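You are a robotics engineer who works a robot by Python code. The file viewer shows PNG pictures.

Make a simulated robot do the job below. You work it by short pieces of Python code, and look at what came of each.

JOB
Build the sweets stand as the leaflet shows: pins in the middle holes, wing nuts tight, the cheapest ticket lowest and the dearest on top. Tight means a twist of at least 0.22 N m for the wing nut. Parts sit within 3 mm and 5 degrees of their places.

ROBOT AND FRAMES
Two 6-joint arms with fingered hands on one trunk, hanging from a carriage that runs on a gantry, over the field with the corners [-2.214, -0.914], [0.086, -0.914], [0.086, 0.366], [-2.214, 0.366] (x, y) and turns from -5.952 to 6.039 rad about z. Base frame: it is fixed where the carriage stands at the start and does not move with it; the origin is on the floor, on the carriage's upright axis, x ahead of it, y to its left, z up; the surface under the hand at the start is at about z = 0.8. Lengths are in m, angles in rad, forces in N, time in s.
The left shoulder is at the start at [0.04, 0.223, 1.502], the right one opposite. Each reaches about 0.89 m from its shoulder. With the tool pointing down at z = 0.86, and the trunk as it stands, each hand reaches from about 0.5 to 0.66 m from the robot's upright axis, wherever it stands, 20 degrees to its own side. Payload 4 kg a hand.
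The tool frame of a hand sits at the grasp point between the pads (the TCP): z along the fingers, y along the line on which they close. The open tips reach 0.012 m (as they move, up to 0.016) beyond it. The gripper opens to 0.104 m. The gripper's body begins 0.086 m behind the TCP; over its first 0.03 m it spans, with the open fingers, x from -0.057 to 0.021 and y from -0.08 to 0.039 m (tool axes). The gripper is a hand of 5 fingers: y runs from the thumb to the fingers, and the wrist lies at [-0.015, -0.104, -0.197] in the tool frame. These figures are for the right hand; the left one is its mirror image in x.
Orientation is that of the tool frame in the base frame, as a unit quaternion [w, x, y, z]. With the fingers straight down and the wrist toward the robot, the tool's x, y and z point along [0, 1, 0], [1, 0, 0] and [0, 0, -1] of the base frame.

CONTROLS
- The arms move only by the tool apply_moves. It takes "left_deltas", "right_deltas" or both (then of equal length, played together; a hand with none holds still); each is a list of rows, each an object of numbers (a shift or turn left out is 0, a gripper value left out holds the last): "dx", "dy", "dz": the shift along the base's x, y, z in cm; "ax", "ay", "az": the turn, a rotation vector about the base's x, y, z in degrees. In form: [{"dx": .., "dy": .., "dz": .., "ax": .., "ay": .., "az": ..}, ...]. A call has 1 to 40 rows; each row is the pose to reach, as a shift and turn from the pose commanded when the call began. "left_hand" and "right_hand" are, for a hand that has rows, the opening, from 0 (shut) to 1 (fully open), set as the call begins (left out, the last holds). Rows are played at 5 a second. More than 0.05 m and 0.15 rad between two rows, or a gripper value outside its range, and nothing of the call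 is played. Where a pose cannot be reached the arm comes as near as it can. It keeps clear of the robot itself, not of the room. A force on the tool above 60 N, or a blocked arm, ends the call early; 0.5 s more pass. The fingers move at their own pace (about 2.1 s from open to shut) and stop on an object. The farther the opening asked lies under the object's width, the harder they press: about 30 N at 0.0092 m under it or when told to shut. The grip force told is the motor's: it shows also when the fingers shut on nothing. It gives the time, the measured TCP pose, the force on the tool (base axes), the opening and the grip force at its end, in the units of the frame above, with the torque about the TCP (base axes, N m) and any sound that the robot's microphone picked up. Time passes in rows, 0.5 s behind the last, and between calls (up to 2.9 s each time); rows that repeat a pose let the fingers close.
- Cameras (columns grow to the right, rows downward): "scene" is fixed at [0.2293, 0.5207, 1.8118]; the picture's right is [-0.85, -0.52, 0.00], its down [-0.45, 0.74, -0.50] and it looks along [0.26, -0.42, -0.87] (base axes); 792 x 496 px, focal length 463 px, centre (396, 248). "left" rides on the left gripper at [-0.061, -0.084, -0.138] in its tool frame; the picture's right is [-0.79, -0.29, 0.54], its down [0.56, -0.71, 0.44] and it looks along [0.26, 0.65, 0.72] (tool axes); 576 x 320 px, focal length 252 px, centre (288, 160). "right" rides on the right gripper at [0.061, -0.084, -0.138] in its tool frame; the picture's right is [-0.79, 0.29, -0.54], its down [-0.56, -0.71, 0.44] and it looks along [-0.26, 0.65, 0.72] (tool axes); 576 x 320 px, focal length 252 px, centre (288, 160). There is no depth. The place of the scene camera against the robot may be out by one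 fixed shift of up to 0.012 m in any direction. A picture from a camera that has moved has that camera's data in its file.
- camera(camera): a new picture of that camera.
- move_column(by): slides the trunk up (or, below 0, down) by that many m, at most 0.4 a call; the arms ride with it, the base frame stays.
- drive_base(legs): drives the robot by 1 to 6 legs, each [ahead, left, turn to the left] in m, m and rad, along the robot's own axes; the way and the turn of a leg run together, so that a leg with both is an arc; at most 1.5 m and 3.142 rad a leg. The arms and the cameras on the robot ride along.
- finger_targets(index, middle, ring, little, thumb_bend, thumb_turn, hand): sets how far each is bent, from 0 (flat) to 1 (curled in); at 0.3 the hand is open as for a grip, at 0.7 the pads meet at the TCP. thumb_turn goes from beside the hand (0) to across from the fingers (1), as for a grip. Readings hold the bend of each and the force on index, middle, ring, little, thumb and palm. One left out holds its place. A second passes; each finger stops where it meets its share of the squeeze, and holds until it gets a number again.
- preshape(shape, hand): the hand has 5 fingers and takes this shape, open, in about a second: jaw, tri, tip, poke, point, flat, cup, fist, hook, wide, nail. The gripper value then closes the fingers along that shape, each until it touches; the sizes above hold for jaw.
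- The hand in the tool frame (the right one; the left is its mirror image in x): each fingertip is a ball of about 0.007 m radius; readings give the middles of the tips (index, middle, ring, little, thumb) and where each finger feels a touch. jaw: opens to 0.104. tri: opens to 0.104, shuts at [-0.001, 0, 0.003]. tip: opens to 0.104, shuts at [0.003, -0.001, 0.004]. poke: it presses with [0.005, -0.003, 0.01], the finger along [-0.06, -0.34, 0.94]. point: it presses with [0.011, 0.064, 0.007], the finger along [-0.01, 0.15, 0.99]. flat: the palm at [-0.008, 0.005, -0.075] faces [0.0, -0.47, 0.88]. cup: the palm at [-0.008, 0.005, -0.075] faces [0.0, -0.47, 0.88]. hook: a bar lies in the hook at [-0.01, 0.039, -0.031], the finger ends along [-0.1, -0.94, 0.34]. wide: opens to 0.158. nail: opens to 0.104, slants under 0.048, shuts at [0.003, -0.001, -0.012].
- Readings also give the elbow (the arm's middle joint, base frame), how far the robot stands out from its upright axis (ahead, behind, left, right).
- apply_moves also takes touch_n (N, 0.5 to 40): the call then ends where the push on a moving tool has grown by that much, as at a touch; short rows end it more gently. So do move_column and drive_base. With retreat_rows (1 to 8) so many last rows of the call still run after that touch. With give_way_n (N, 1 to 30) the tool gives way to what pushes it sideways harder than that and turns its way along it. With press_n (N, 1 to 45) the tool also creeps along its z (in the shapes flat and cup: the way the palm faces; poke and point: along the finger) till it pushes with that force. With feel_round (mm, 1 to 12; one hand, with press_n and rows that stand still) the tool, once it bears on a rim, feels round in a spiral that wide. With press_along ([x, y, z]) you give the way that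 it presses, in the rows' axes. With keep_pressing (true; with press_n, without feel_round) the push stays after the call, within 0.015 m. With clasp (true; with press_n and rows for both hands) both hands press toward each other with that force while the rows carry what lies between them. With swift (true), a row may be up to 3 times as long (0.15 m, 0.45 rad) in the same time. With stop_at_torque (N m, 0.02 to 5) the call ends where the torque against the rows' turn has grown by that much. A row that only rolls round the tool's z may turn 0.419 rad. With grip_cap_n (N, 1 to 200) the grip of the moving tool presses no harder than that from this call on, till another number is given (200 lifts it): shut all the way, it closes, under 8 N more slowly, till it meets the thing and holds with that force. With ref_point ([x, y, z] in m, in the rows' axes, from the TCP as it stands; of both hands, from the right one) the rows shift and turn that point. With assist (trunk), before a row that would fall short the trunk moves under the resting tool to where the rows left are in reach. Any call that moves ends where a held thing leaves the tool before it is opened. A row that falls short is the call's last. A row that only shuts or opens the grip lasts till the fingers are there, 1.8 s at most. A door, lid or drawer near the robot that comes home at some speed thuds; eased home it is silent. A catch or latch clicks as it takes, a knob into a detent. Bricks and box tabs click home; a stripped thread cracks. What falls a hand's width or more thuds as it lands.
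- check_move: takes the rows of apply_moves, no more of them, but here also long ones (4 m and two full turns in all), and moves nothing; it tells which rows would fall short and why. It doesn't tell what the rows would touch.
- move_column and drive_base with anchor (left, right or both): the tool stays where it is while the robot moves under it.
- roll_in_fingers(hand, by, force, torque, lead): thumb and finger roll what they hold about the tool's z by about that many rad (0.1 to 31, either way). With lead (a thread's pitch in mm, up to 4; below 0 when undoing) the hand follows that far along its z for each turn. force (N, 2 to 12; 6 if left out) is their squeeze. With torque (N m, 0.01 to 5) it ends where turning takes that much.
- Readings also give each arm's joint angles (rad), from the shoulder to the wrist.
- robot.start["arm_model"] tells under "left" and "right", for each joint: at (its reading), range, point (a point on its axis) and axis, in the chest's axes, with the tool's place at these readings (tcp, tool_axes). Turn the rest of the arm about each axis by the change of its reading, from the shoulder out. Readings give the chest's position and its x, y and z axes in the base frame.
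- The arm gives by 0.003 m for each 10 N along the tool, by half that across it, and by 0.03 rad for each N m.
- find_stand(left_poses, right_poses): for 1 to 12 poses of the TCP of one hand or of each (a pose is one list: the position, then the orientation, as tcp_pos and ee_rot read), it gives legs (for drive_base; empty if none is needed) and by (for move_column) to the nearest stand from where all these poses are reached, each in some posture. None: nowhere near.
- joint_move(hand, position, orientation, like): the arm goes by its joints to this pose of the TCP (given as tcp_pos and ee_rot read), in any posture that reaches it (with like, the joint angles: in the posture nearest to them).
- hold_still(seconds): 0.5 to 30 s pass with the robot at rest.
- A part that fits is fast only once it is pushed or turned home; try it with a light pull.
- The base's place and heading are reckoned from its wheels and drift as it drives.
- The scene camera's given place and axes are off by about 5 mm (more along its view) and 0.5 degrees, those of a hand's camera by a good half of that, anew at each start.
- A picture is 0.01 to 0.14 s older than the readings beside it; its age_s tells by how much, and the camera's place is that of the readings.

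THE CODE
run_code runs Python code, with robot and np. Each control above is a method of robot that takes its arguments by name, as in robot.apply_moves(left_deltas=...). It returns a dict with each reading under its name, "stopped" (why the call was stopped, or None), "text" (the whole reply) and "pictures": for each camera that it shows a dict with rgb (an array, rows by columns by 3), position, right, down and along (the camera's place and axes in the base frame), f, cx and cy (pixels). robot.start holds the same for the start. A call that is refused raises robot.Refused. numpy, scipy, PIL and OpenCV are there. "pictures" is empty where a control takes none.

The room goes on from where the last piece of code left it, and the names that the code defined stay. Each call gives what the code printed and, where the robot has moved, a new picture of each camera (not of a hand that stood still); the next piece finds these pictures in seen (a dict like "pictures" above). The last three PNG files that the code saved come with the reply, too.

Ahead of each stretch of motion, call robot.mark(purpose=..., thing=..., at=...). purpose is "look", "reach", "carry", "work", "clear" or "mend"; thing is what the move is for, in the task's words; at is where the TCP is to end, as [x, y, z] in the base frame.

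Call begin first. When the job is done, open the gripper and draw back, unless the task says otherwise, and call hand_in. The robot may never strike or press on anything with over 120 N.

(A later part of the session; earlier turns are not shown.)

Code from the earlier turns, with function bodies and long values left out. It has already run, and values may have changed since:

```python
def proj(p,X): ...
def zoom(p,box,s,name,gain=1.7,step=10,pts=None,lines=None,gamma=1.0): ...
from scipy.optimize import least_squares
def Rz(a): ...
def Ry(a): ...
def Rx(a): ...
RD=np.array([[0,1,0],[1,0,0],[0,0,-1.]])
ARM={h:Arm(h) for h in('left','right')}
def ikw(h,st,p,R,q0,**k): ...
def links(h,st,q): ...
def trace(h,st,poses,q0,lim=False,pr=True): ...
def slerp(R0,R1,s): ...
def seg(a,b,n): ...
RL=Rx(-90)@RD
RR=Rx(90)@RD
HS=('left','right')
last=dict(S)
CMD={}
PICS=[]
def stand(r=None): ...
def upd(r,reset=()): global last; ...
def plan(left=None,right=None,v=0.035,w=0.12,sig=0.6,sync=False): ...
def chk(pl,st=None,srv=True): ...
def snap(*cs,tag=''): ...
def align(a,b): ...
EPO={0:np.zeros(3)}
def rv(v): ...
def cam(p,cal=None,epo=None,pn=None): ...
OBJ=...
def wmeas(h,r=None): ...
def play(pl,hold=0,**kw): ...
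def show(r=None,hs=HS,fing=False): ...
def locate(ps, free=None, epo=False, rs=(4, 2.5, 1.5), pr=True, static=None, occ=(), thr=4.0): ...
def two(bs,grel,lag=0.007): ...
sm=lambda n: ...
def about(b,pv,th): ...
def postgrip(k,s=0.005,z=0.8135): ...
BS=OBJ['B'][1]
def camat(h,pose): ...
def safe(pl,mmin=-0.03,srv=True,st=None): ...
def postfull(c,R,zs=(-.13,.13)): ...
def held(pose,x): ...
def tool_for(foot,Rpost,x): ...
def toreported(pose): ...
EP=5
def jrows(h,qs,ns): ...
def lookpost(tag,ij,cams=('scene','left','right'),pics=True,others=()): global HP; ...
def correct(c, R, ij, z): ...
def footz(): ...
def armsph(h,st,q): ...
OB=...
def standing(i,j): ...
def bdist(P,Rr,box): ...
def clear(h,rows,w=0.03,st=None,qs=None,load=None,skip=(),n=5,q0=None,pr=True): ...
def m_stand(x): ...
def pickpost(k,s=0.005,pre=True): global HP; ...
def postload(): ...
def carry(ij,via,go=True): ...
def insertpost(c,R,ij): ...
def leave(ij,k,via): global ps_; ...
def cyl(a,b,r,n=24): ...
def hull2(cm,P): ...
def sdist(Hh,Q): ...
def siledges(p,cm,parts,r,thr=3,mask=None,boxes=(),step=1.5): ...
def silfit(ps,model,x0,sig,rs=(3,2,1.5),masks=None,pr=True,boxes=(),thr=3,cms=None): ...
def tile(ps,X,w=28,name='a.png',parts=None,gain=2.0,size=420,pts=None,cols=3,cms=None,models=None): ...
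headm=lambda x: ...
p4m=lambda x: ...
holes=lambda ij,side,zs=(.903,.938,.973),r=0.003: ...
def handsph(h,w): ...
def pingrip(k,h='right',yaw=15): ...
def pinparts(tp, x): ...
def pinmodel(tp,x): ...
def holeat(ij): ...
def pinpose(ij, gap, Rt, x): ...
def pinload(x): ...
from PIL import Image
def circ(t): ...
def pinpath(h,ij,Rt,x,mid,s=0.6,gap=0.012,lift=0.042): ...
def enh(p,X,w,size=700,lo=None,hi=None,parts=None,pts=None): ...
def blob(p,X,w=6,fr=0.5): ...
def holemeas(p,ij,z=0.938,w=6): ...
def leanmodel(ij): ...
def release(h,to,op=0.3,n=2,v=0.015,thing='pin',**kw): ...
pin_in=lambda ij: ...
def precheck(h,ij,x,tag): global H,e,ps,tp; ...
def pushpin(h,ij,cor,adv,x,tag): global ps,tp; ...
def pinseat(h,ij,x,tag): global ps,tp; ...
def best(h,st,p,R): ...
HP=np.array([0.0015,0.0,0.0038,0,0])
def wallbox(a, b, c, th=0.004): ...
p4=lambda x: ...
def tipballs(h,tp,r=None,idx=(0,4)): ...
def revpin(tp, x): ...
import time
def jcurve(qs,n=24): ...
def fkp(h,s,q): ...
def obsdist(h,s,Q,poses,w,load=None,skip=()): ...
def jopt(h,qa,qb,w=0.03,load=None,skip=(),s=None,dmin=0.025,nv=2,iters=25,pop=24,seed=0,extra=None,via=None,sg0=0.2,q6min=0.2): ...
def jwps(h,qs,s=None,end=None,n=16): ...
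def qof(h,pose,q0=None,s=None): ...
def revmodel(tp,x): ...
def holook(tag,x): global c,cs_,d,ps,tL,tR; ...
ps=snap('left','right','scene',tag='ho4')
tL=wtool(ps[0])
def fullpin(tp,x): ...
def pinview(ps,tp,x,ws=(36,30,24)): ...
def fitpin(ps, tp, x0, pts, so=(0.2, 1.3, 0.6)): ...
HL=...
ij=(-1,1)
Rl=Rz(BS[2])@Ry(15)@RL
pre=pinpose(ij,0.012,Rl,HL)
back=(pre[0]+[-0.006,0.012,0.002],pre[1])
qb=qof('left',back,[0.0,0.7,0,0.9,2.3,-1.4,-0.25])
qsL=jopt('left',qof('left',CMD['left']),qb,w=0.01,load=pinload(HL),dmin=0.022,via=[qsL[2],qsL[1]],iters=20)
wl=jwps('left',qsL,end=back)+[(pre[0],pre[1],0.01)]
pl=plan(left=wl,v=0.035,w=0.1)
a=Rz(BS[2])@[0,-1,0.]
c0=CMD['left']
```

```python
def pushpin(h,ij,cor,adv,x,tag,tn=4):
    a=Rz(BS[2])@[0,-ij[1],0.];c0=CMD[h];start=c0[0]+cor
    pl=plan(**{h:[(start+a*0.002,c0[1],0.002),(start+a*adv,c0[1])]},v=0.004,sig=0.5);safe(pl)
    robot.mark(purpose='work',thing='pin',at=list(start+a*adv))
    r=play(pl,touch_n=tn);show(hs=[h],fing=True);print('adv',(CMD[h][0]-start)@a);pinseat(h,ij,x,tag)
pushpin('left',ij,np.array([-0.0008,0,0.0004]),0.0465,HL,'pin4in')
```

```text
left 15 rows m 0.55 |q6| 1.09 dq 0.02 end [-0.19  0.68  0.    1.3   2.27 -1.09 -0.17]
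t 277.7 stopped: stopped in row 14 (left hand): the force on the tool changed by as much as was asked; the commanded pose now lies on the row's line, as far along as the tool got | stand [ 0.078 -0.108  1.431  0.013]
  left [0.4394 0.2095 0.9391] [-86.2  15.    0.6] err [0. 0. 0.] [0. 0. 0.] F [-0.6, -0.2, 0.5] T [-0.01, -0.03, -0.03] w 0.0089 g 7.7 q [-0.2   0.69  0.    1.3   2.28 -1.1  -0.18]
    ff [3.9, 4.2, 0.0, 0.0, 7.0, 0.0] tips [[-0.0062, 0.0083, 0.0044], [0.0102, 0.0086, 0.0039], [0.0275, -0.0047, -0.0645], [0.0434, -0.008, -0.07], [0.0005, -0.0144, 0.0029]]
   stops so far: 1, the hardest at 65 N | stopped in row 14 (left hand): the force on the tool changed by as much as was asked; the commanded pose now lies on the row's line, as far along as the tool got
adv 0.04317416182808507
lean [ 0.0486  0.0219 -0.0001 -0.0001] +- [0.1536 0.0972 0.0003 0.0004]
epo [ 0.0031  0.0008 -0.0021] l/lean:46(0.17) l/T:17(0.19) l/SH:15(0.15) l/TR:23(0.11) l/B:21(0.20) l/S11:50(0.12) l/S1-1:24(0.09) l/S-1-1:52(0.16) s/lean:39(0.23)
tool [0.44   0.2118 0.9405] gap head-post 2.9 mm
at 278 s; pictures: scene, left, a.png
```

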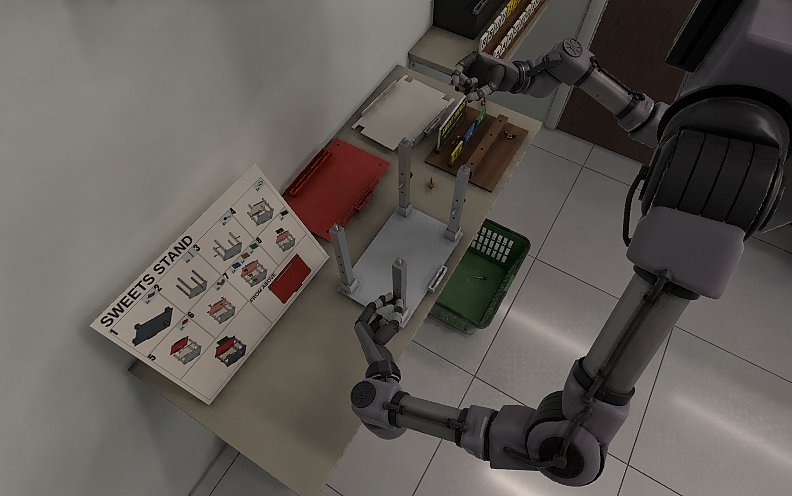

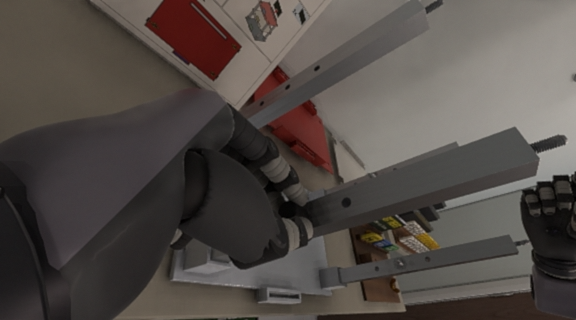

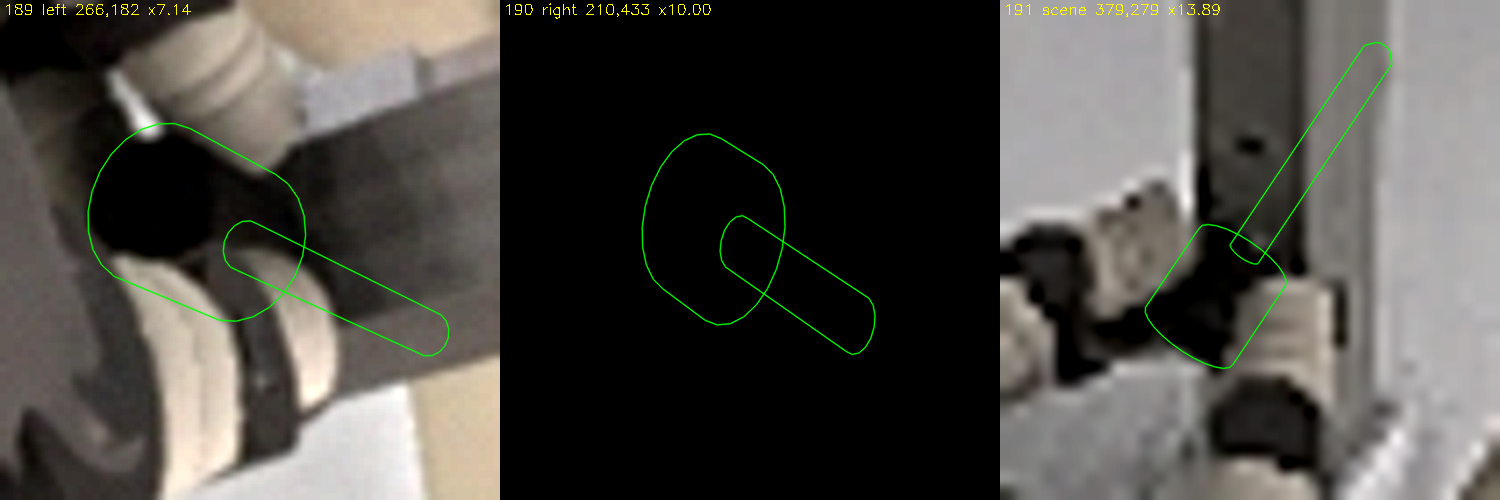

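```python
c0=CMD['left']
pl={'left':[(c0[0]+a*s,c0[1]) for s in (0.001,0.002,0.003,0.004,0.005,0.0055,0.0055,0.0055)]}
r=play(pl,touch_n=6);show(hs=['left'],fing=True);pinseat('left',ij,HL,'pin4in2')
```

```text
t 279.5 stopped: None | stand [ 0.078 -0.107  1.431  0.013]
  left [0.4404 0.2058 0.9399] [-86.2  15.    0.6] err [1.1 1.8 0.8] [ 0.  -0.1 -0.1] F [0.3, 0.8, 0.8] T [0.0, 0.0, 0.0] w 0.0088 g 8.3 q [-0.2   0.68  0.    1.31  2.28 -1.08 -0.17]
    ff [4.0, 4.2, 0.1, 0.1, 7.3, 0.0] tips [[-0.0062, 0.0083, 0.0044], [0.0102, 0.0086, 0.0039], [0.027, -0.0037, -0.0657], [0.0434, -0.0066, -0.0709], [0.0001, -0.0136, 0.0026]]
   stops so far: 1, the hardest at 65 N
lean [ 1.4915  0.0888 -0.0001 -0.0001] +- [0.1382 0.0927 0.0003 0.0004]
epo [ 0.0031  0.0008 -0.0021] l/lean:48(0.17) l/T:18(0.25) l/SH:15(0.13) l/TR:23(0.10) l/B:16(0.25) l/S11:51(0.09) l/S1-1:25(0.08) l/S-1-1:56(0.12) s/lean:43(0.17)
tool [0.4403 0.2067 0.9409] gap head-post 1.1 mm
at 280 s; pictures: scene, left, a.png
```

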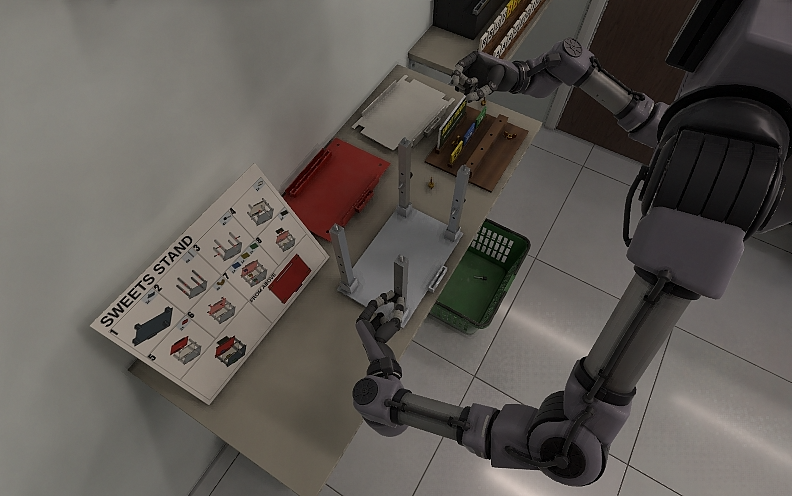

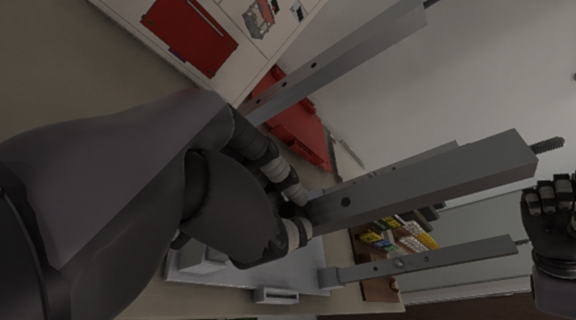

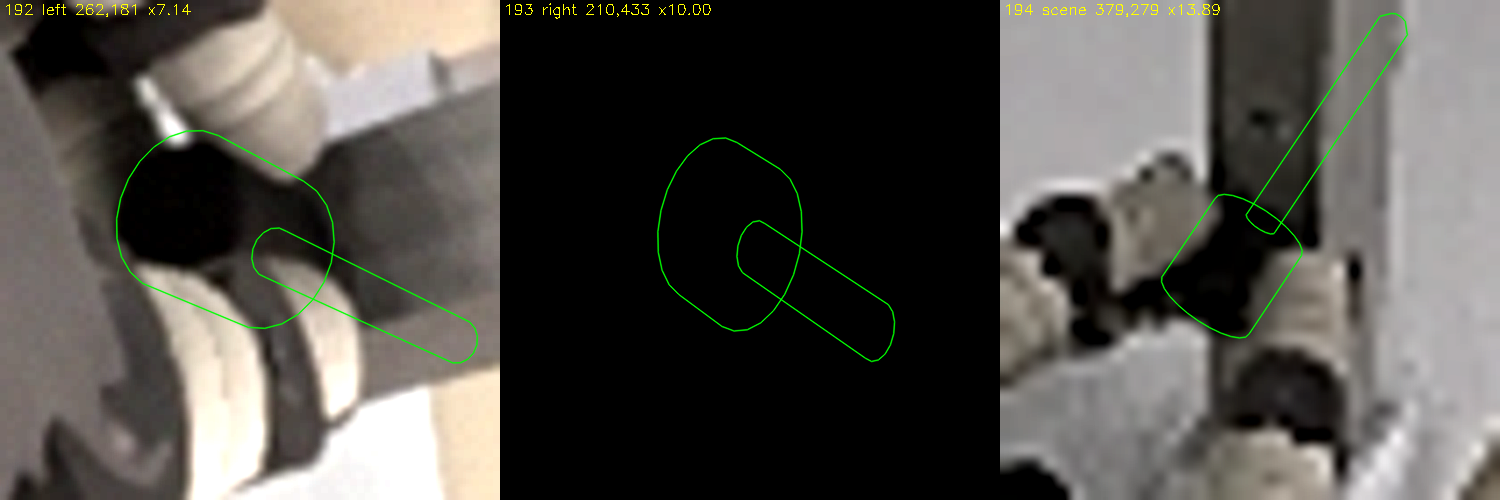

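```python
c0=CMD['left']
r=play({'left':[(c0[0]+a*s,c0[1]) for s in (0.001,0.002,0.0025,0.0025)]},touch_n=8);show(hs=['left'])
c0=CMD['left'];release('left',(c0[0]-a*0.04+[0,0,0.001],c0[1]),0.3,n=3)
OB['pinNL']=(holeat(ij)+a*0.0127,[0.008,0.028,0.008],Rz(BS[2]))
ps=snap('left','scene',tag='pin4done')
X=locate(ps,free={'lean':(leanmodel(ij),[0,0,0,0],[1.5,1.5,.0004,.0004])},static=[k for k in OBJ if k!='S%d%d'%ij])
Image.fromarray(np.hstack([enh(ps[0],holeat(ij),30,700,5,110,pin_in(ij)),enh(ps[1],holeat(ij),16,700,5,150,pin_in(ij))])).save('a.png')
```

```text
t 280.5 stopped: None | stand [ 0.078 -0.107  1.431  0.013]
  left [0.4402 0.2054 0.9397] [-86.3  15.    0.5] err [0.9 3.9 0.6] [-0.1 -0.  -0.1] F [0.4, 3.0, 3.0] T [-0.02, -0.01, 0.01] w 0.0089 g 8.1 q [-0.2   0.68  0.    1.31  2.28 -1.08 -0.17]
   stops so far: 1, the hardest at 65 N
  left 8 rows m 0.56 |q6| 1.08 dq 0.05 end [-0.13  0.72  0.    1.17  2.31 -1.18 -0.21]
lean [ 0.0405 -0.0253 -0.0001 -0.    ] +- [0.1478 0.089  0.0003 0.0004]
epo [ 0.0031  0.0008 -0.0021] l/lean:51(0.13) l/T:18(0.28) l/SH:14(0.12) l/TR:21(0.10) l/B:40(0.14) l/S11:54(0.13) l/S1-1:58(0.11) l/S-1-1:50(0.14) s/lean:43(0.21)
at 284 s; pictures: scene, left, a.png
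```

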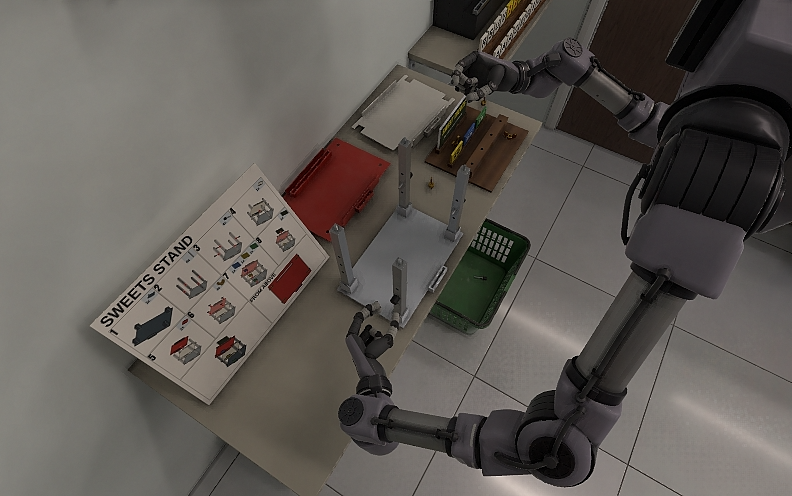

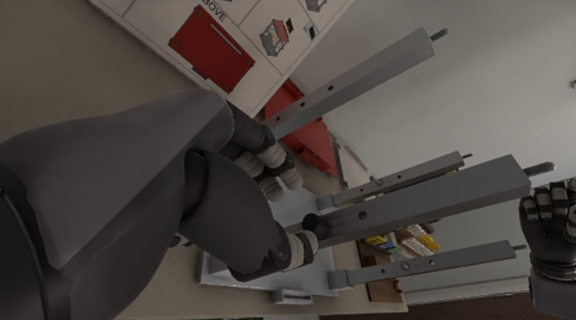

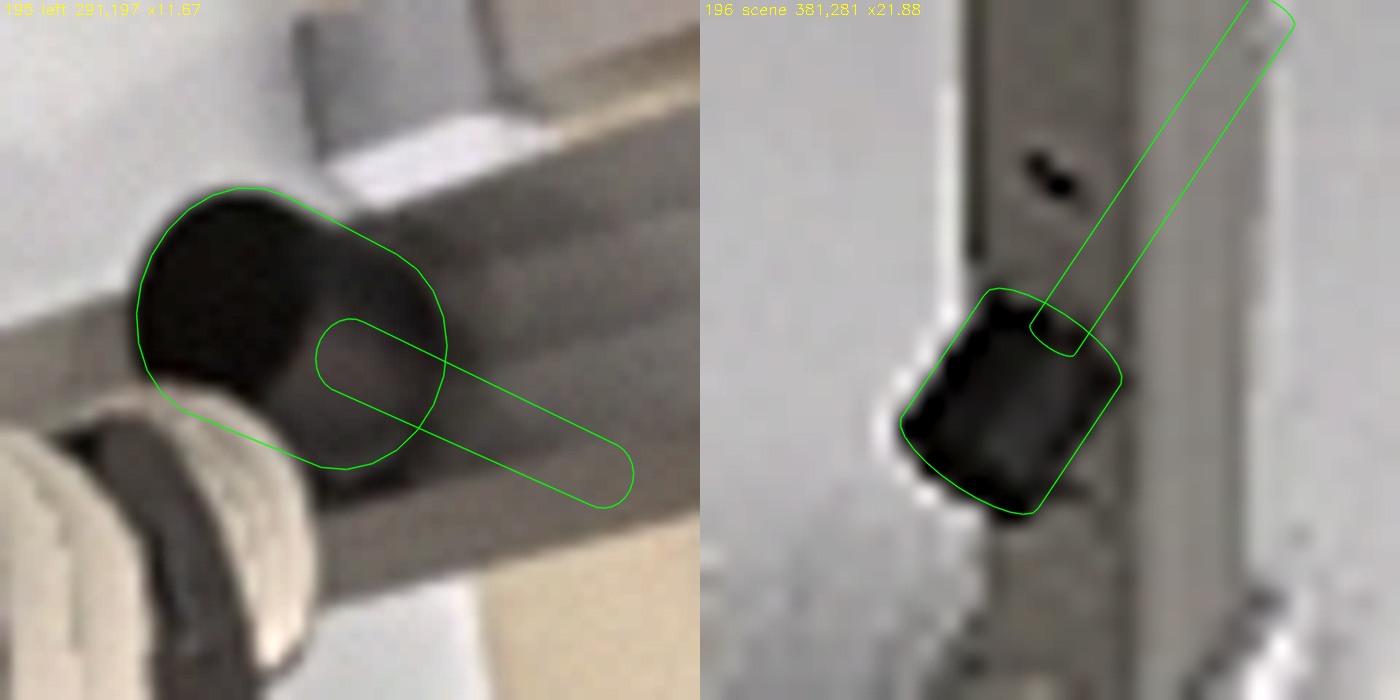

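```python
OB['floor']=([0,0,-0.5],[3,3,0.5],np.eye(3))
pdir=np.array([np.cos(np.radians(20)),np.sin(np.radians(20)),0]);Hd=np.array([0.3722,-0.4075,0.013]);PP=Hd+pdir*0.023;PP[2]=0.012
res=[];t0=time.time()
for psi in (115,125,135,145):
 for beta,gam in ((0,0),(-10,0),(10,0),(0,-8),(-10,-8),(10,-8)):
  R=Rz(psi)@RD@Ry(beta)@Rx(gam);P=PP-R@[0.003,-0.001,0.004]
  for yaw in (45,60,75):
    for y0 in (-0.5,-0.4,-0.3,-0.2):
        s=[0.08,y0,0.84,np.radians(yaw)]
        q,e=ikw('right',s,P,R,np.array([-0.23,0.3,0,0.8,1.5,-0.8,-2.3]))
        if e<1e-3:
            d=obsdist('right',s,[q],[(P,R)],0.02,skip=('floor',))[0]
            res.append((round(float(ARM['right'].margin(q)),2),round(float(d),3),psi,beta,gam,yaw,y0,np.round(q,2)))
for psi in (115,125,135,145):
  for gam in (0,-8):
    rr=sorted([x for x in res if x[2]==psi and x[4]==gam and x[0]>0.15],key=lambda x:-(x[1]+0.02*min(x[0],0.3)));[print(x) for x in rr[:3]]
print(Rz(115)@RD@Rx(-8)@[0,0,-1])
```

```text
(0.35, -0.008, 115, 10, 0, 60, -0.4, array([-0.07,  0.24,  0.  ,  0.65,  1.38, -0.85, -1.98]))
(0.32, -0.019, 115, 0, 0, 45, -0.4, array([-0.01,  0.12,  0.  ,  0.72,  1.12, -0.82, -2.06]))
(0.43, -0.019, 115, 0, 0, 45, -0.3, array([-0.12,  0.25,  0.  ,  0.73,  1.33, -0.86, -2.22]))
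(0.29, -0.044, 115, 0, -8, 75, -0.5, array([-0.13,  0.27,  0.  ,  0.59,  1.95, -0.72, -2.36]))
(0.19, -0.044, 115, 0, -8, 60, -0.4, array([-0.06,  0.27,  0.  ,  0.49,  1.78, -0.86, -2.46]))
(0.36, -0.049, 115, -10, -8, 60, -0.5, array([-0.05,  0.16,  0.  ,  0.67,  1.67, -0.66, -2.43]))
(0.24, -0.016, 125, 10, 0, 60, -0.4, array([ 0.02,  0.23,  0.  ,  0.54,  1.29, -0.92, -2.09]))
(0.31, -0.02, 125, 0, 0, 45, -0.4, array([ 0.07,  0.11,  0.  ,  0.62,  1.06, -0.89, -2.18]))
(0.36, -0.02, 125, 0, 0, 45, -0.3, array([-0.06,  0.24,  0.  ,  0.66,  1.24, -0.94, -2.32]))
(0.35, -0.048, 125, -10, -8, 75, -0.5, array([-0.16,  0.26,  0.  ,  0.65,  1.96, -0.71, -2.59]))
(0.27, -0.048, 125, -10, -8, 60, -0.4, array([-0.11,  0.27,  0.  ,  0.57,  1.78, -0.86, -2.67]))
(0.22, -0.048, 125, -10, -8, 60, -0.5, array([ 0.05,  0.17,  0.  ,  0.52,  1.61, -0.78, -2.54]))
(0.32, -0.017, 135, -10, 0, 45, -0.4, array([-0.  ,  0.12,  0.  ,  0.71,  1.09, -0.89, -2.42]))
(0.42, -0.017, 135, -10, 0, 45, -0.3, array([-0.12,  0.25,  0.  ,  0.73,  1.29, -0.93, -2.58]))
(0.31, -0.017, 135, -10, 0, 60, -0.5, array([-0.03,  0.11,  0.  ,  0.76,  1.17, -0.75, -2.26]))
(0.24, -0.036, 135, -10, -8, 75, -0.5, array([-0.08,  0.27,  0.  ,  0.54,  1.83, -0.82, -2.65]))
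(0.4, -0.012, 145, 0, 0, 60, -0.4, array([-0.06,  0.2 ,  0.  ,  0.7 ,  1.13, -0.97, -2.31]))
(0.37, -0.012, 145, 0, 0, 60, -0.3, array([-0.18,  0.3 ,  0.  ,  0.67,  1.33, -0.97, -2.5 ]))
(0.16, -0.012, 145, 0, 0, 45, -0.3, array([ 0.09,  0.21,  0.  ,  0.46,  1.03, -1.04, -2.56]))
[ 0.0588 -0.1261  0.9903]
at 284 s; pictures: none, as the robot has not moved
```

```python
OB['bk_far']=wallbox([0.53,-0.495,0],[0.53,-0.15,0],[0.558,-0.495,0.245],0.006)
res=[]
for psi in (-70,-80,-90):
 for beta in (-25,-15,0,15):
  R=Rz(psi)@RD@Ry(beta)@Rx(-5);P=PP-R@[0.003,-0.001,0.004]
  for yaw in (30,45,60):
    for y0 in (-0.3,-0.2,-0.1,0.0):
        s=[0.08,y0,0.84,np.radians(yaw)]
        q,e=ikw('right',s,P,R,np.array([-0.23,0.2,0,0.8,-0.5,-0.9,2.3]))
        if e<1e-3:
            d=obsdist('right',s,[q],[(P,R)],0.02,skip=('floor',))[0]
            res.append((round(float(ARM['right'].margin(q)),2),round(float(d),3),psi,beta,yaw,y0,np.round(q,2),np.round(R[:,2],2)))
for psi in (-70,-80,-90):
  for beta in (-25,-15,0,15):
    rr=sorted([x for x in res if x[2]==psi and x[3]==beta],key=lambda x:-(min(x[1],0.03)+0.2*min(x[0],0.25)));[print(x) for x in rr[:2]]
```

```text
(-0.18, 0.017, -70, -25, 60, -0.2, array([ 0.02,  0.06,  0.  ,  0.12, -0.34, -0.94,  2.39]), array([-0.37, -0.23, -0.9 ]))
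(0.18, -0.013, -70, -15, 60, -0.2, array([-0.2 ,  0.03,  0.  ,  0.48, -0.44, -1.  ,  2.54]), array([-0.21, -0.17, -0.96]))
(0.04, -0.013, -70, -15, 60, -0.1, array([-0.27,  0.11,  0.  ,  0.34, -0.43, -0.78,  2.58]), array([-0.21, -0.17, -0.96]))
(0.15, -0.047, -70, 0, 45, -0.2, array([-0.17, -0.02,  0.  ,  0.45, -0.93, -0.9 ,  2.83]), array([ 0.03, -0.08, -1.  ]))
(0.12, -0.047, -70, 0, 45, -0.1, array([-0.27,  0.09,  0.  ,  0.42, -0.91, -0.74,  2.89]), array([ 0.03, -0.08, -1.  ]))
(0.17, 0.01, -80, -15, 60, -0.2, array([-0.16,  0.06,  0.  ,  0.47, -0.28, -1.04,  2.56]), array([-0.24, -0.13, -0.96]))
(-0.01, 0.01, -80, -15, 60, -0.1, array([-0.21,  0.13,  0.  ,  0.29, -0.24, -0.81,  2.55]), array([-0.24, -0.13, -0.96]))
(0.12, -0.04, -80, 0, 45, -0.2, array([-0.12, -0.02,  0.  ,  0.42, -0.77, -0.95,  2.85]), array([ 0.02, -0.09, -1.  ]))
(0.12, -0.04, -80, 0, 45, -0.1, array([-0.23,  0.09,  0.  ,  0.42, -0.72, -0.8 ,  2.85]), array([ 0.02, -0.09, -1.  ]))
(0.13, 0.027, -90, -15, 60, -0.2, array([-0.12,  0.09,  0.  ,  0.43, -0.11, -1.07,  2.59]), array([-0.26, -0.09, -0.96]))
(0.1, -0.018, -90, 0, 45, -0.1, array([-0.18,  0.1 ,  0.  ,  0.4 , -0.55, -0.86,  2.84]), array([ 0.  , -0.09, -1.  ]))
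(0.09, -0.019, -90, 0, 45, -0.2, array([-0.06, -0.01,  0.  ,  0.39, -0.62, -0.99,  2.88]), array([ 0.  , -0.09, -1.  ]))
at 284 s; pictures: none, as the robot has not moved
```

```python
Rb=Rz(-90)@RD@Ry(-15)@Rx(-5);dh=Rb.T@np.array([-0.93,-0.34,0.12]);dh/=np.linalg.norm(dh);hr=np.array([0.003,-0.001,0.004])+dh*0.024;print(dh,hr)
def hosearch(dh,hr,s,n=400,seed=0,zr=(1.1,1.3),yc=None):
    rs=np.random.RandomState(seed);out=[];yc=s[1] if yc is None else yc
    for i in range(n):
        C_=np.array([rs.uniform(0.42,0.58),yc+rs.uniform(-0.12,0.12),rs.uniform(*zr)])
        RRr=rv(rs.randn(3)*0.5)@Ry(rs.uniform(0,80))@RR
        pr=C_-RRr@hr;q,e=ikw('right',s,pr,RRr,np.array([-0.2,0.2,0,1.9,1.8,-0.9,0.3]))
        if e>1e-3 or ARM['right'].margin(q)<0.1 or q[5]>-0.35:continue
        dl=-(RRr@dh);bestl=None
        for t in (-60,-30,0,30,60):
            RLl=align([0,-1,0],dl)@Ry(t)@RL;pl_=C_-RLl@HP[:3]
            ql,e=ikw('left',s,pl_,RLl,np.array([-0.2,0.2,0,1.9,1.3,-0.9,0.3]))
            if e>1e-3 or ql[5]>-0.35:continue
            m=min(ARM['left'].margin(ql),ARM['right'].margin(q))
            if bestl is None or m>bestl[0]:bestl=(m,C_,RRr,RLl,q,ql,pr,pl_)
        if bestl and bestl[0]>0.08:
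            d=min(obsdist('right',s,[q],[(pr,RRr)],0.005)[0],obsdist('left',s,[bestl[5]],[(bestl[7],bestl[3])],0.03)[0])
            if d>0.015:out.append(bestl+(d,))
    return sorted(out,key=lambda x:-x[0])
t0=time.time();HO=hosearch(dh,hr,[0.08,0.08,1.45,0.0]);print(time.time()-t0,len(HO))
for x in HO[:8]:print(round(x[0],2),np.round(x[1],2),'zR',np.round(x[2][:,2],2),'zL',np.round(x[3][:,2],2),np.round(x[4],2),np.round(x[5],2),round(x[8],3))
```

```text
[-0.9317  0.3287  0.1543] [-0.0194  0.0069  0.0077]
39.69965982437134 0
at 284 s; pictures: none, as the robot has not moved
```

```python
def hosearch(dh,hr,s,n=150,seed=0,zr=(1.2,1.42)):
    rs=np.random.RandomState(seed);out=[];yc=s[1];Rs=Rz(np.degrees(s[3]))
    for i in range(n):
        C_=np.r_[s[:2],0]+Rs@np.array([rs.uniform(0.36,0.5),rs.uniform(-0.12,0.12),rs.uniform(*zr)])
        RRr=Rs@Rz(rs.uniform(-70,0))@Rx(rs.uniform(-10,50))@Ry(rs.uniform(-10,60))@RR
        pr=C_-RRr@hr;q,e=ikw('right',s,pr,RRr,np.array([0.2,0.2,0,1.9,1.8,-0.9,0.3]))
        if e>1e-3 or ARM['right'].margin(q)<0.1 or q[5]>-0.3:continue
        dl=-(RRr@dh);bestl=None
        for t in (-40,0,40):
            RLl=align([0,-1,0],dl)@Ry(t)@RL;pl_=C_-RLl@HP[:3]
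            ql,e=ikw('left',s,pl_,RLl,np.array([-0.2,0.1,0,2.0,2.0,-0.9,0.3]))
            if e>1e-3 or ql[5]>-0.3:continue
            m=min(ARM['left'].margin(ql),ARM['right'].margin(q))
            if bestl is None or m>bestl[0]:bestl=(m,C_,RRr,RLl,q,ql,pr,pl_)
        if bestl and bestl[0]>0.0:
            d=min(obsdist('right',s,[q],[(pr,RRr)],0.005)[0],obsdist('left',s,[bestl[5]],[(bestl[7],bestl[3])],0.03)[0])
            out.append(bestl+(d,))
    return sorted(out,key=lambda x:-x[0])
t0=time.time();HO=hosearch(dh,hr,[0.08,0.08,1.45,0.0],300);print(time.time()-t0,len(HO))
for x in HO[:10]:print(round(x[0],2),np.round(x[1],2),'zR',np.round(x[2][:,2],2),'zL',np.round(x[3][:,2],2),np.round(x[4],2),np.round(x[5],2),round(x[8],3))
res=[]
Hh=Hd.copy()
for psi in (95,105,115):
 for beta,gam in ((0,12),(0,18),(10,12),(10,18)):
  R=Rz(psi)@RD@Ry(beta)@Rx(gam);P=Hh-R@[0.003,-0.001,0.004]
  for yaw in (30,45,60):
    for y0 in (-0.4,-0.3,-0.2):
        s=[0.08,y0,0.84,np.radians(yaw)]
        q,e=ikw('right',s,P,R,np.array([-0.23,0.3,0,0.8,1.2,-0.8,-2.0]))
        if e<1e-3:res.append((round(float(ARM['right'].margin(q)),2),round(float(obsdist('right',s,[q],[(P,R)],0.03,skip=('floor',))[0]),3),psi,beta,gam,yaw,y0,np.round(q,2)))
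for x in sorted([x for x in res if x[0]>0.15],key=lambda x:-(x[1]+0.02*min(x[0],0.3)))[:12]:print(x)
```

```text
23.03265690803528 1
0.01 [0.55 0.01 1.28] zR [0.07 0.84 0.53] zL [-0.5  -0.56  0.66] [-0.12  0.09  0.    2.14  1.95 -0.6   0.31] [ 0.37 -0.19  0.    1.54  1.75 -1.54  1.1 ] 0.031
(0.37, 0.039, 105, 10, 18, 30, -0.2, array([-0.06,  0.17,  0.  ,  0.76,  0.7 , -0.91, -1.78]))
(0.32, 0.039, 105, 10, 18, 45, -0.3, array([-0.19,  0.12,  0.  ,  0.92,  0.69, -0.83, -1.5 ]))
(0.46, 0.039, 105, 10, 18, 45, -0.2, array([-0.28,  0.26,  0.  ,  0.89,  0.95, -0.8 , -1.69]))
(0.29, 0.038, 105, 10, 18, 60, -0.4, array([-0.22,  0.09,  0.  ,  0.97,  0.68, -0.73, -1.25]))
(0.22, 0.039, 105, 10, 18, 30, -0.3, array([ 0.03,  0.02,  0.  ,  0.72,  0.5 , -0.89, -1.63]))
(0.19, 0.039, 105, 10, 18, 45, -0.4, array([-0.02, -0.01,  0.  ,  0.79,  0.51, -0.81, -1.38]))
(0.4, 0.034, 105, 10, 18, 60, -0.3, array([-0.38,  0.2 ,  0.  ,  1.01,  0.91, -0.69, -1.41]))
(0.35, 0.034, 115, 10, 18, 30, -0.2, array([-0.04,  0.15,  0.  ,  0.74,  0.63, -0.95, -1.9 ]))
(0.31, 0.034, 115, 10, 18, 45, -0.3, array([-0.17,  0.11,  0.  ,  0.9 ,  0.64, -0.88, -1.63]))
(0.44, 0.034, 115, 10, 18, 45, -0.2, array([-0.27,  0.24,  0.  ,  0.89,  0.86, -0.85, -1.8 ]))
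(0.38, 0.034, 115, 10, 18, 60, -0.3, array([-0.36,  0.18,  0.  ,  1.  ,  0.85, -0.75, -1.53]))
(0.28, 0.034, 115, 10, 18, 60, -0.4, array([-0.19,  0.08,  0.  ,  0.94,  0.65, -0.8 , -1.38]))
at 284 s; pictures: none, as the robot has not moved
```

```python
SB=[0.075,-0.225,0.84,np.radians(45)]
Rb=Rz(103)@RD@Ry(8)@Rx(10);Pb=PP-Rb@[0.003,-0.001,0.004]
qb=qof('right',(Pb,Rb),[-0.28,0.26,0,0.89,0.95,-0.8,-1.69],SB);print(qb,ARM['right'].margin(qb));clear('right',[(Pb,Rb)],0.02,st=SB,qs=[qb])
SM=[0.075,-0.225,1.12,np.radians(45)];SHi=[0.075,-0.225,1.431,np.radians(45)]
Ph=np.array([0.205,-0.37,0.315]);qh=qof('right',(Ph,Rb),qb,SM);print(qh,ARM['right'].margin(qh))
def sweep(h,q,stands,w=0.03,skip=(),load=None):
    o=[]
    for s in stands:o.append(obsdist(h,s,[q],[fkp(h,s,q)],w,load,skip)[0])
    print('  sweep',h,np.round(o,3));return min(o)
lin=lambda a,b,n=8:[list(np.array(a)+(np.array(b)-np.array(a))*t) for t in np.linspace(0,1,n)]
s0=stand();qL=np.array(last['left_joint angles'])
sweep('right',qh,lin(s0,SHi)+lin(SHi,SM),0.1);sweep('left',qL,lin(s0,SHi,12)+lin(SHi,SB,4))
sweep('right',qb,lin(SM,SB,12),0.03,skip=('floor',))
print(fkp('right',s0,qh)[0],links('right',SB,qb))
qsR=jopt('right',qof('right',CMD['right']),qh,w=0.03,dmin=0.05,iters=15)
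pl=plan(right=jwps('right',qsR),v=0.045,w=0.14);chk(pl);clear('right',pl['right'],0.03);print(np.round([r[0] for r in pl['right']],3)[::2])
```

```text
[-0.1856  0.3031  0.      0.7646  1.2196 -0.8122 -1.8884] 0.4645682284479042
  clear right floor-hand0 2mm@0; bk_right-hand39 15mm@0; table-arm15 37mm@0; bk_far-arm21 39mm@0; bk_far-hand39 46mm@0
[-0.5951  0.0243  0.      1.2216  0.8655 -0.6593 -1.6722] 0.2243099792460745
  sweep right [0.237 0.214 0.19  0.168 0.147 0.127 0.105 0.083 0.083 0.078 0.078 0.078 0.078 0.078 0.081 0.085]
  sweep left [0.018 0.031 0.05  0.075 0.103 0.126 0.155 0.184 0.211 0.241 0.272 0.305 0.305 0.274 0.279 0.292]
  sweep right [-0.053 -0.041 -0.03  -0.021 -0.021 -0.012 -0.002  0.008  0.018  0.024  0.018  0.015]
[ 0.0702 -0.3022  0.6259] {'sh': array([ 0.261 , -0.3544,  0.84  ]), 'el': array([ 0.3118, -0.4488,  0.5117]), 'fa': array([ 0.3521, -0.4474,  0.4165]), 'w1': array([ 0.4662, -0.3973,  0.2475]), 'w2': array([ 0.4555, -0.4541,  0.2235]), 'fl': array([ 0.4433, -0.4313,  0.175 ]), 'tcp': array([ 0.3968, -0.3972,  0.0153]), 'R': array([[-0.9649, -0.2451, -0.0945],
       [-0.2228,  0.9541, -0.2   ],
       [ 0.1392, -0.172 , -0.9752]])}
  jopt right cost 0.99 len 0.72 rot 1.85 slack 0.030 margin 0.22
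right 19 rows; err 0.000 min margin 0.22 min|q6| 0.66 max dq 0.17 end [-0.6   0.02  0.    1.22  0.87 -0.66 -1.67]
every row is in reach
right fingertips at the last pose, as now bent (base frame): [[0.07, -0.284, 0.619], [0.084, -0.309, 0.671], [0.098, -0.319, 0.678], [0.112, -0.329, 0.682], [0.056, -0.323, 0.627]]
  clear right post-1-1-hand24 80mm@2; table-hand21 82mm@10; tray-hand21 90mm@9; pinNR-hand0 104mm@5; post1-1-hand0 114mm@2
[[ 0.498 -0.154  1.171]
 [ 0.466 -0.161  1.107]
 [ 0.417 -0.176  1.033]
 [ 0.364 -0.197  0.964]
 [ 0.309 -0.22   0.896]
 [ 0.253 -0.242  0.829]
 [ 0.195 -0.26   0.763]
 [ 0.135 -0.274  0.699]
 [ 0.086 -0.293  0.644]
 [ 0.07  -0.302  0.626]]
at 284 s; pictures: scene
```

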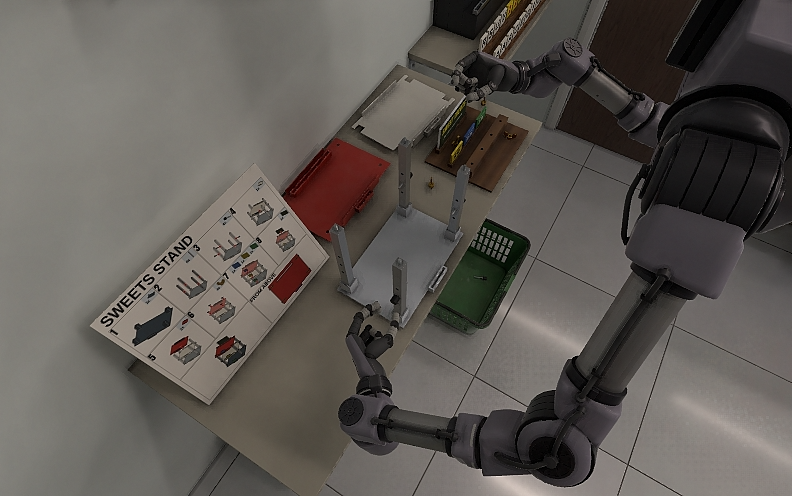

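```python
def line(h,s,poses,q0,w=0.03,skip=()):
    qs=np.array(trace(h,s,poses,q0,pr=False));d=obsdist(h,s,qs,[p[:2] for p in poses],w,None,skip)
    for p,q,dd in zip(poses,qs,d):print(np.round(p[0],3),np.round(q,2),'m %.2f d %.3f e %.3f'%(ARM[h].margin(q),dd,np.linalg.norm(links(h,s,q)['tcp']-p[0])))
    return qs
Rh0=Rz(95)@RD@Ry(-8)@Rx(10)
W_=[(Pb,Rb),(Pb+[-0.005,0.01,0.12],Rb),(np.array([0.37,-0.37,0.24]),slerp(Rb,Rh0,0.5)),(np.array([0.33,-0.36,0.30]),Rh0),(np.array([0.215,-0.36,0.31]),Rh0)]
poses=[W_[0]]+sum([seg(a_,b_,3) for a_,b_ in zip(W_[:-1],W_[1:])],[])
qs=line('right',SB,poses,qb,skip=('floor',))
```

```text
[ 0.397 -0.397  0.015] [-0.19  0.3   0.    0.76  1.22 -0.81 -1.89] m 0.46 d 0.015 e 0.000
[ 0.395 -0.394  0.055] [-0.38  0.33  0.    1.15  1.1  -0.86 -1.62] m 0.53 d 0.024 e 0.000
[ 0.394 -0.391  0.095] [-0.51  0.37  0.    1.4   1.04 -0.9  -1.45] m 0.57 d 0.039 e 0.000
[ 0.392 -0.387  0.135] [-0.61  0.41  0.    1.61  1.   -0.93 -1.31] m 0.54 d 0.064 e 0.000
[ 0.385 -0.381  0.17 ] [-0.72  0.43  0.    1.8   0.91 -0.89 -1.17] m 0.43 d 0.072 e 0.000
[ 0.377 -0.376  0.205] [-0.83  0.45  0.    1.96  0.81 -0.85 -1.05] m 0.32 d 0.068 e 0.000
[ 0.37 -0.37  0.24] [-0.92  0.45  0.    2.1   0.7  -0.82 -0.93] m 0.23 d 0.066 e 0.000
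[ 0.357 -0.367  0.26 ] [-1.    0.4   0.    2.19  0.59 -0.79 -0.88] m 0.16 d 0.058 e 0.000
[ 0.343 -0.363  0.28 ] [-1.06  0.33  0.    2.26  0.48 -0.78 -0.87] m 0.09 d 0.051 e 0.000
[ 0.33 -0.36  0.3 ] [-1.12  0.24  0.    2.34  0.39 -0.77 -0.89] m 0.03 d 0.053 e 0.000
[ 0.292 -0.36   0.303] [-1.18  0.07  0.    2.36  0.38 -0.79 -1.06] m -0.03 d 0.041 e 0.000
[ 0.253 -0.36   0.307] [-1.25 -0.1   0.    2.38  0.4  -0.79 -1.24] m -0.09 d 0.051 e 0.000
[ 0.215 -0.36   0.31 ] [-1.32 -0.25  0.    2.38  0.44 -0.78 -1.44] m -0.16 d 0.077 e 0.000
at 284 s; pictures: none, as the robot has not moved
```

```python
SM=[0.075,-0.225,1.031,np.radians(45)]
Ph=(np.array([0.215,-0.365,0.32]),Rh0);Pin=(Pb+[-0.002,0.015,0.24],Rb)
W_=[Pin,(np.array([0.35,-0.375,0.30]),slerp(Rb,Rh0,0.5)),Ph]
poses=[W_[0]]+sum([seg(a_,b_,3) for a_,b_ in zip(W_[:-1],W_[1:])],[])
qs=line('right',SM,poses,qb,skip=('floor',));qh=qs[-1];qin=qs[0]
sweep('right',qin,lin(SM,SB,12),0.03,skip=('floor',))
sweep('right',qh,lin(s0,SHi)+lin(SHi,SM),0.1)
qsR=jopt('right',qof('right',CMD['right']),qh,w=0.03,dmin=0.05,iters=15)
pl=plan(right=jwps('right',qsR),v=0.045,w=0.14);chk(pl);clear('right',pl['right'],0.03);print(np.round([r[0] for r in pl['right']],3)[::2])
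```

```text
[ 0.395 -0.382  0.255] [-0.4   0.32  0.    1.22  1.05 -0.88 -1.56] m 0.52 d -0.008 e 0.000
[ 0.38 -0.38  0.27] [-0.5   0.3   0.    1.37  0.98 -0.82 -1.47] m 0.50 d 0.004 e 0.000
[ 0.365 -0.377  0.285] [-0.59  0.28  0.    1.49  0.91 -0.77 -1.4 ] m 0.48 d 0.015 e 0.000
[ 0.35  -0.375  0.3  ] [-0.68  0.24  0.    1.59  0.83 -0.71 -1.35] m 0.44 d 0.022 e 0.000
[ 0.305 -0.372  0.307] [-0.77  0.14  0.    1.66  0.72 -0.63 -1.35] m 0.34 d 0.047 e 0.000
[ 0.26  -0.368  0.313] [-0.86  0.02  0.    1.69  0.64 -0.54 -1.4 ] m 0.22 d 0.056 e 0.000
[ 0.215 -0.365  0.32 ] [-0.94 -0.09  0.    1.7   0.61 -0.45 -1.5 ] m 0.11 d 0.084 e 0.000
  sweep right [-0.008  0.003  0.013  0.015  0.022  0.031  0.04   0.048  0.056  0.048  0.045  0.038]
  sweep right [0.243 0.223 0.204 0.186 0.17  0.155 0.142 0.13  0.13  0.13  0.13  0.13  0.133 0.136 0.127 0.081]
  jopt right cost 0.92 len 0.64 rot 1.95 slack 0.037 margin 0.11
right 17 rows; err 0.000 min margin 0.11 min|q6| 0.45 max dq 0.16 end [-0.94 -0.09  0.    1.7   0.61 -0.45 -1.5 ]
every row is in reach
right fingertips at the last pose, as now bent (base frame): [[0.085, -0.29, 0.711], [0.084, -0.306, 0.768], [0.094, -0.316, 0.779], [0.105, -0.327, 0.788], [0.064, -0.324, 0.721]]
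  clear right post-1-1-hand24 86mm@2; post1-1-hand0 121mm@1; pinNR-hand0 126mm@5; table-hand21 149mm@10; tray-hand21 157mm@9
[[ 0.497 -0.154  1.17 ]
 [ 0.457 -0.168  1.11 ]
 [ 0.4   -0.188  1.043]
 [ 0.339 -0.21   0.983]
 [ 0.28  -0.229  0.927]
 [ 0.225 -0.247  0.866]
 [ 0.169 -0.269  0.8  ]
 [ 0.109 -0.295  0.741]
 [ 0.081 -0.306  0.72 ]]
at 284 s; pictures: scene
```

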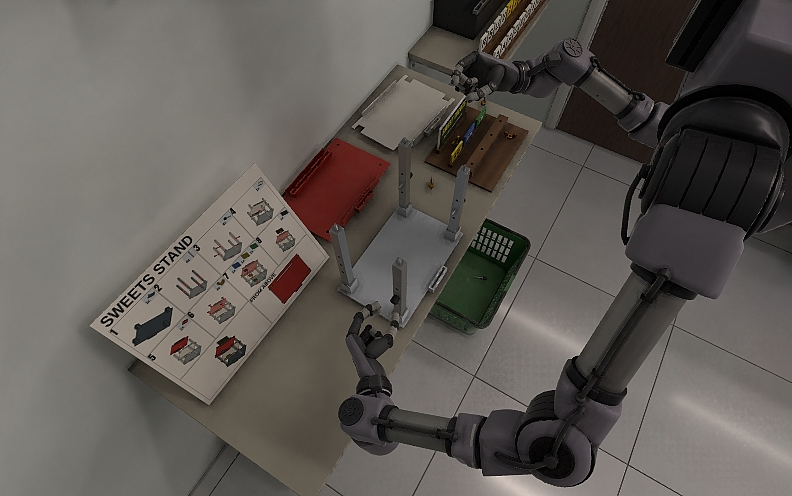

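```python
Ph=(np.array([0.245,-0.367,0.32]),Rh0);qh=qof('right',Ph,qh,SM);sweep('right',qh,lin(s0,SHi)+lin(SHi,SM),0.1)
qsR=jopt('right',qof('right',CMD['right']),qh,w=0.03,dmin=0.05,iters=10)
pl=plan(right=jwps('right',qsR),v=0.045,w=0.14);safe(pl);clear('right',pl['right'],0.03)
robot.mark(purpose='mend',thing='pin',at=list(Pb))
r=play(pl);show()
pA=snap('right','scene',tag='hang')
def afterbase(r,relocate=True):
    global EP
    upd(r);EP+=1;EPO[EP]=EPO[EP-1].copy()
    for h in HS:CMD[h]=wmeas(h)
    show()
r=robot.drive_base(legs=[[-0.045,-0.108,0.772]]);afterbase(r)
pB=snap('right','left','scene',tag='turned')
```

```text
sweep right [0.223 0.201 0.18  0.16  0.142 0.126 0.113 0.1   0.1   0.1   0.1   0.1   0.103 0.106 0.106 0.063]
  jopt right cost 0.92 len 0.63 rot 1.96 slack 0.042 margin 0.13
  right 19 rows m 0.14 |q6| 0.48 dq 0.11 end [-0.9  -0.03  0.    1.71  0.61 -0.48 -1.43]
  clear right post-1-1-hand24 92mm@2; table-hand0 124mm@11; post1-1-hand0 127mm@1; tray-hand0 134mm@11; pinNR-hand0 136mm@8
t 287.8 stopped: None | stand [ 0.078 -0.108  1.431  0.013]
  left [0.4403 0.2413 0.9408] [-86.3  15.    0.5] err [ 0.5 -0.2  0.7] [-0.1 -0.  -0.1] F [0.2, 0.0, -0.4] T [-0.02, 0.01, 0.01] w 0.0332 g 0.1 q [-0.15  0.72  0.    1.19  2.32 -1.18 -0.21]
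  right [ 0.1005 -0.3275  0.7194] [-7.8 10.  49.6] err [-0.5  0.4 -0.5] [0.1 0.3 0.2] F [-0.3, 1.0, -0.4] T [0.0, 0.03, -0.03] w 0.025 g 0.1 q [-0.91 -0.02  0.    1.71  0.62 -0.48 -1.44]
   stops so far: 1, the hardest at 65 N
t 290.3 stopped: None | stand [ 0.08  -0.221  1.429  0.804]
  left [0.0874 0.2804 0.94  ] [-86.4  15.   45.9] err [0. 0. 0.] [0. 0. 0.] F [0.3, -0.7, 0.3] T [-0.02, 0.01, 0.0] w 0.0332 g 0.0 q [-0.15  0.72  0.    1.19  2.32 -1.18 -0.21]
  right [ 0.2542 -0.3615  0.7198] [-7.6 10.  94.9] err [0. 0. 0.] [0. 0. 0.] F [0.4, 0.1, 0.4] T [-0.08, 0.01, -0.01] w 0.025 g 0.1 q [-0.91 -0.02  0.    1.71  0.62 -0.48 -1.44]
   stops so far: 1, the hardest at 65 N
at 290 s; pictures: scene, right, left
```

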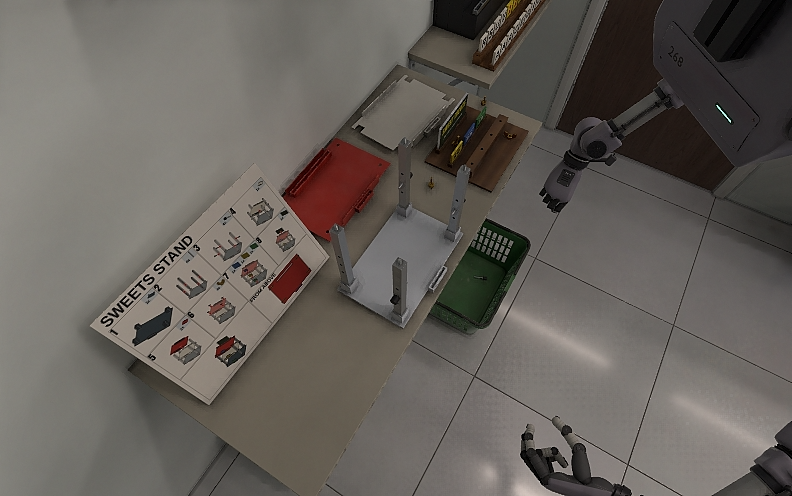

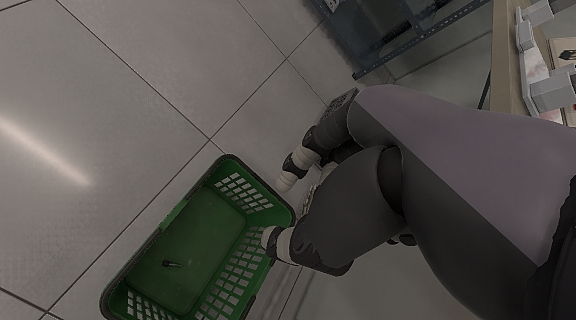

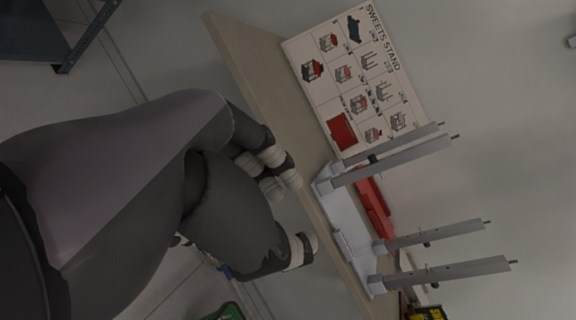

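```python
locate(pB[:2],epo=True)
for h,q in (('right',pB[0]),('left',pB[1])):CMD[h]=wmeas(h)
print(last['stands out'],last['trunk travel left (down, up)'])
def boxlines(P0,P1):
    P0=np.array(P0);P1=np.array(P1);return [(P0[i],P0[(i+1)%4]) for i in range(4)]+[(P1[i],P1[(i+1)%4]) for i in range(4)]+[(P0[i],P1[i]) for i in range(4)]
rect=lambda x0,x1,y0,y1,z:[[x0,y0,z],[x1,y0,z],[x1,y1,z],[x0,y1,z]]
BL=boxlines(rect(0.303,0.53,-0.495,-0.15,0.005),rect(0.27,0.558,-0.53,-0.11,0.245))
zoom(cam(pB[0]),(80,130,320,320),5,'a.png',lines=BL,pts=[Hd,Hd+pdir*0.046],step=20)
q=PICS[163];rr=q['r'];L=links('left',stand(rr),np.array(rr['left_joint angles']));u=np.random.RandomState(0).randn(400,3);u/=np.linalg.norm(u,axis=1)[:,None]
Image.fromarray(enh(q,L['sh'],150,900,5,130,[L['sh']+0.08*u,L['sh']+0.11*u])).save('b.png');print(L['sh'])
```

```text
epo [ 0.0033  0.0008 -0.005 ] r/B:80(0.20) l/T:11(0.25) l/SH:8(0.09) l/TR:4(0.12) l/B:80(0.16) l/S11:49(0.15) l/S1-1:52(0.10) l/S-1-1:50(0.11) l/S-11:57(0.13)
[0.42, 0.282, 0.596, 0.321] [-0.603, 0.197]
[0.1156 0.116  1.4309]
at 290 s; pictures: a.png, b.png
```

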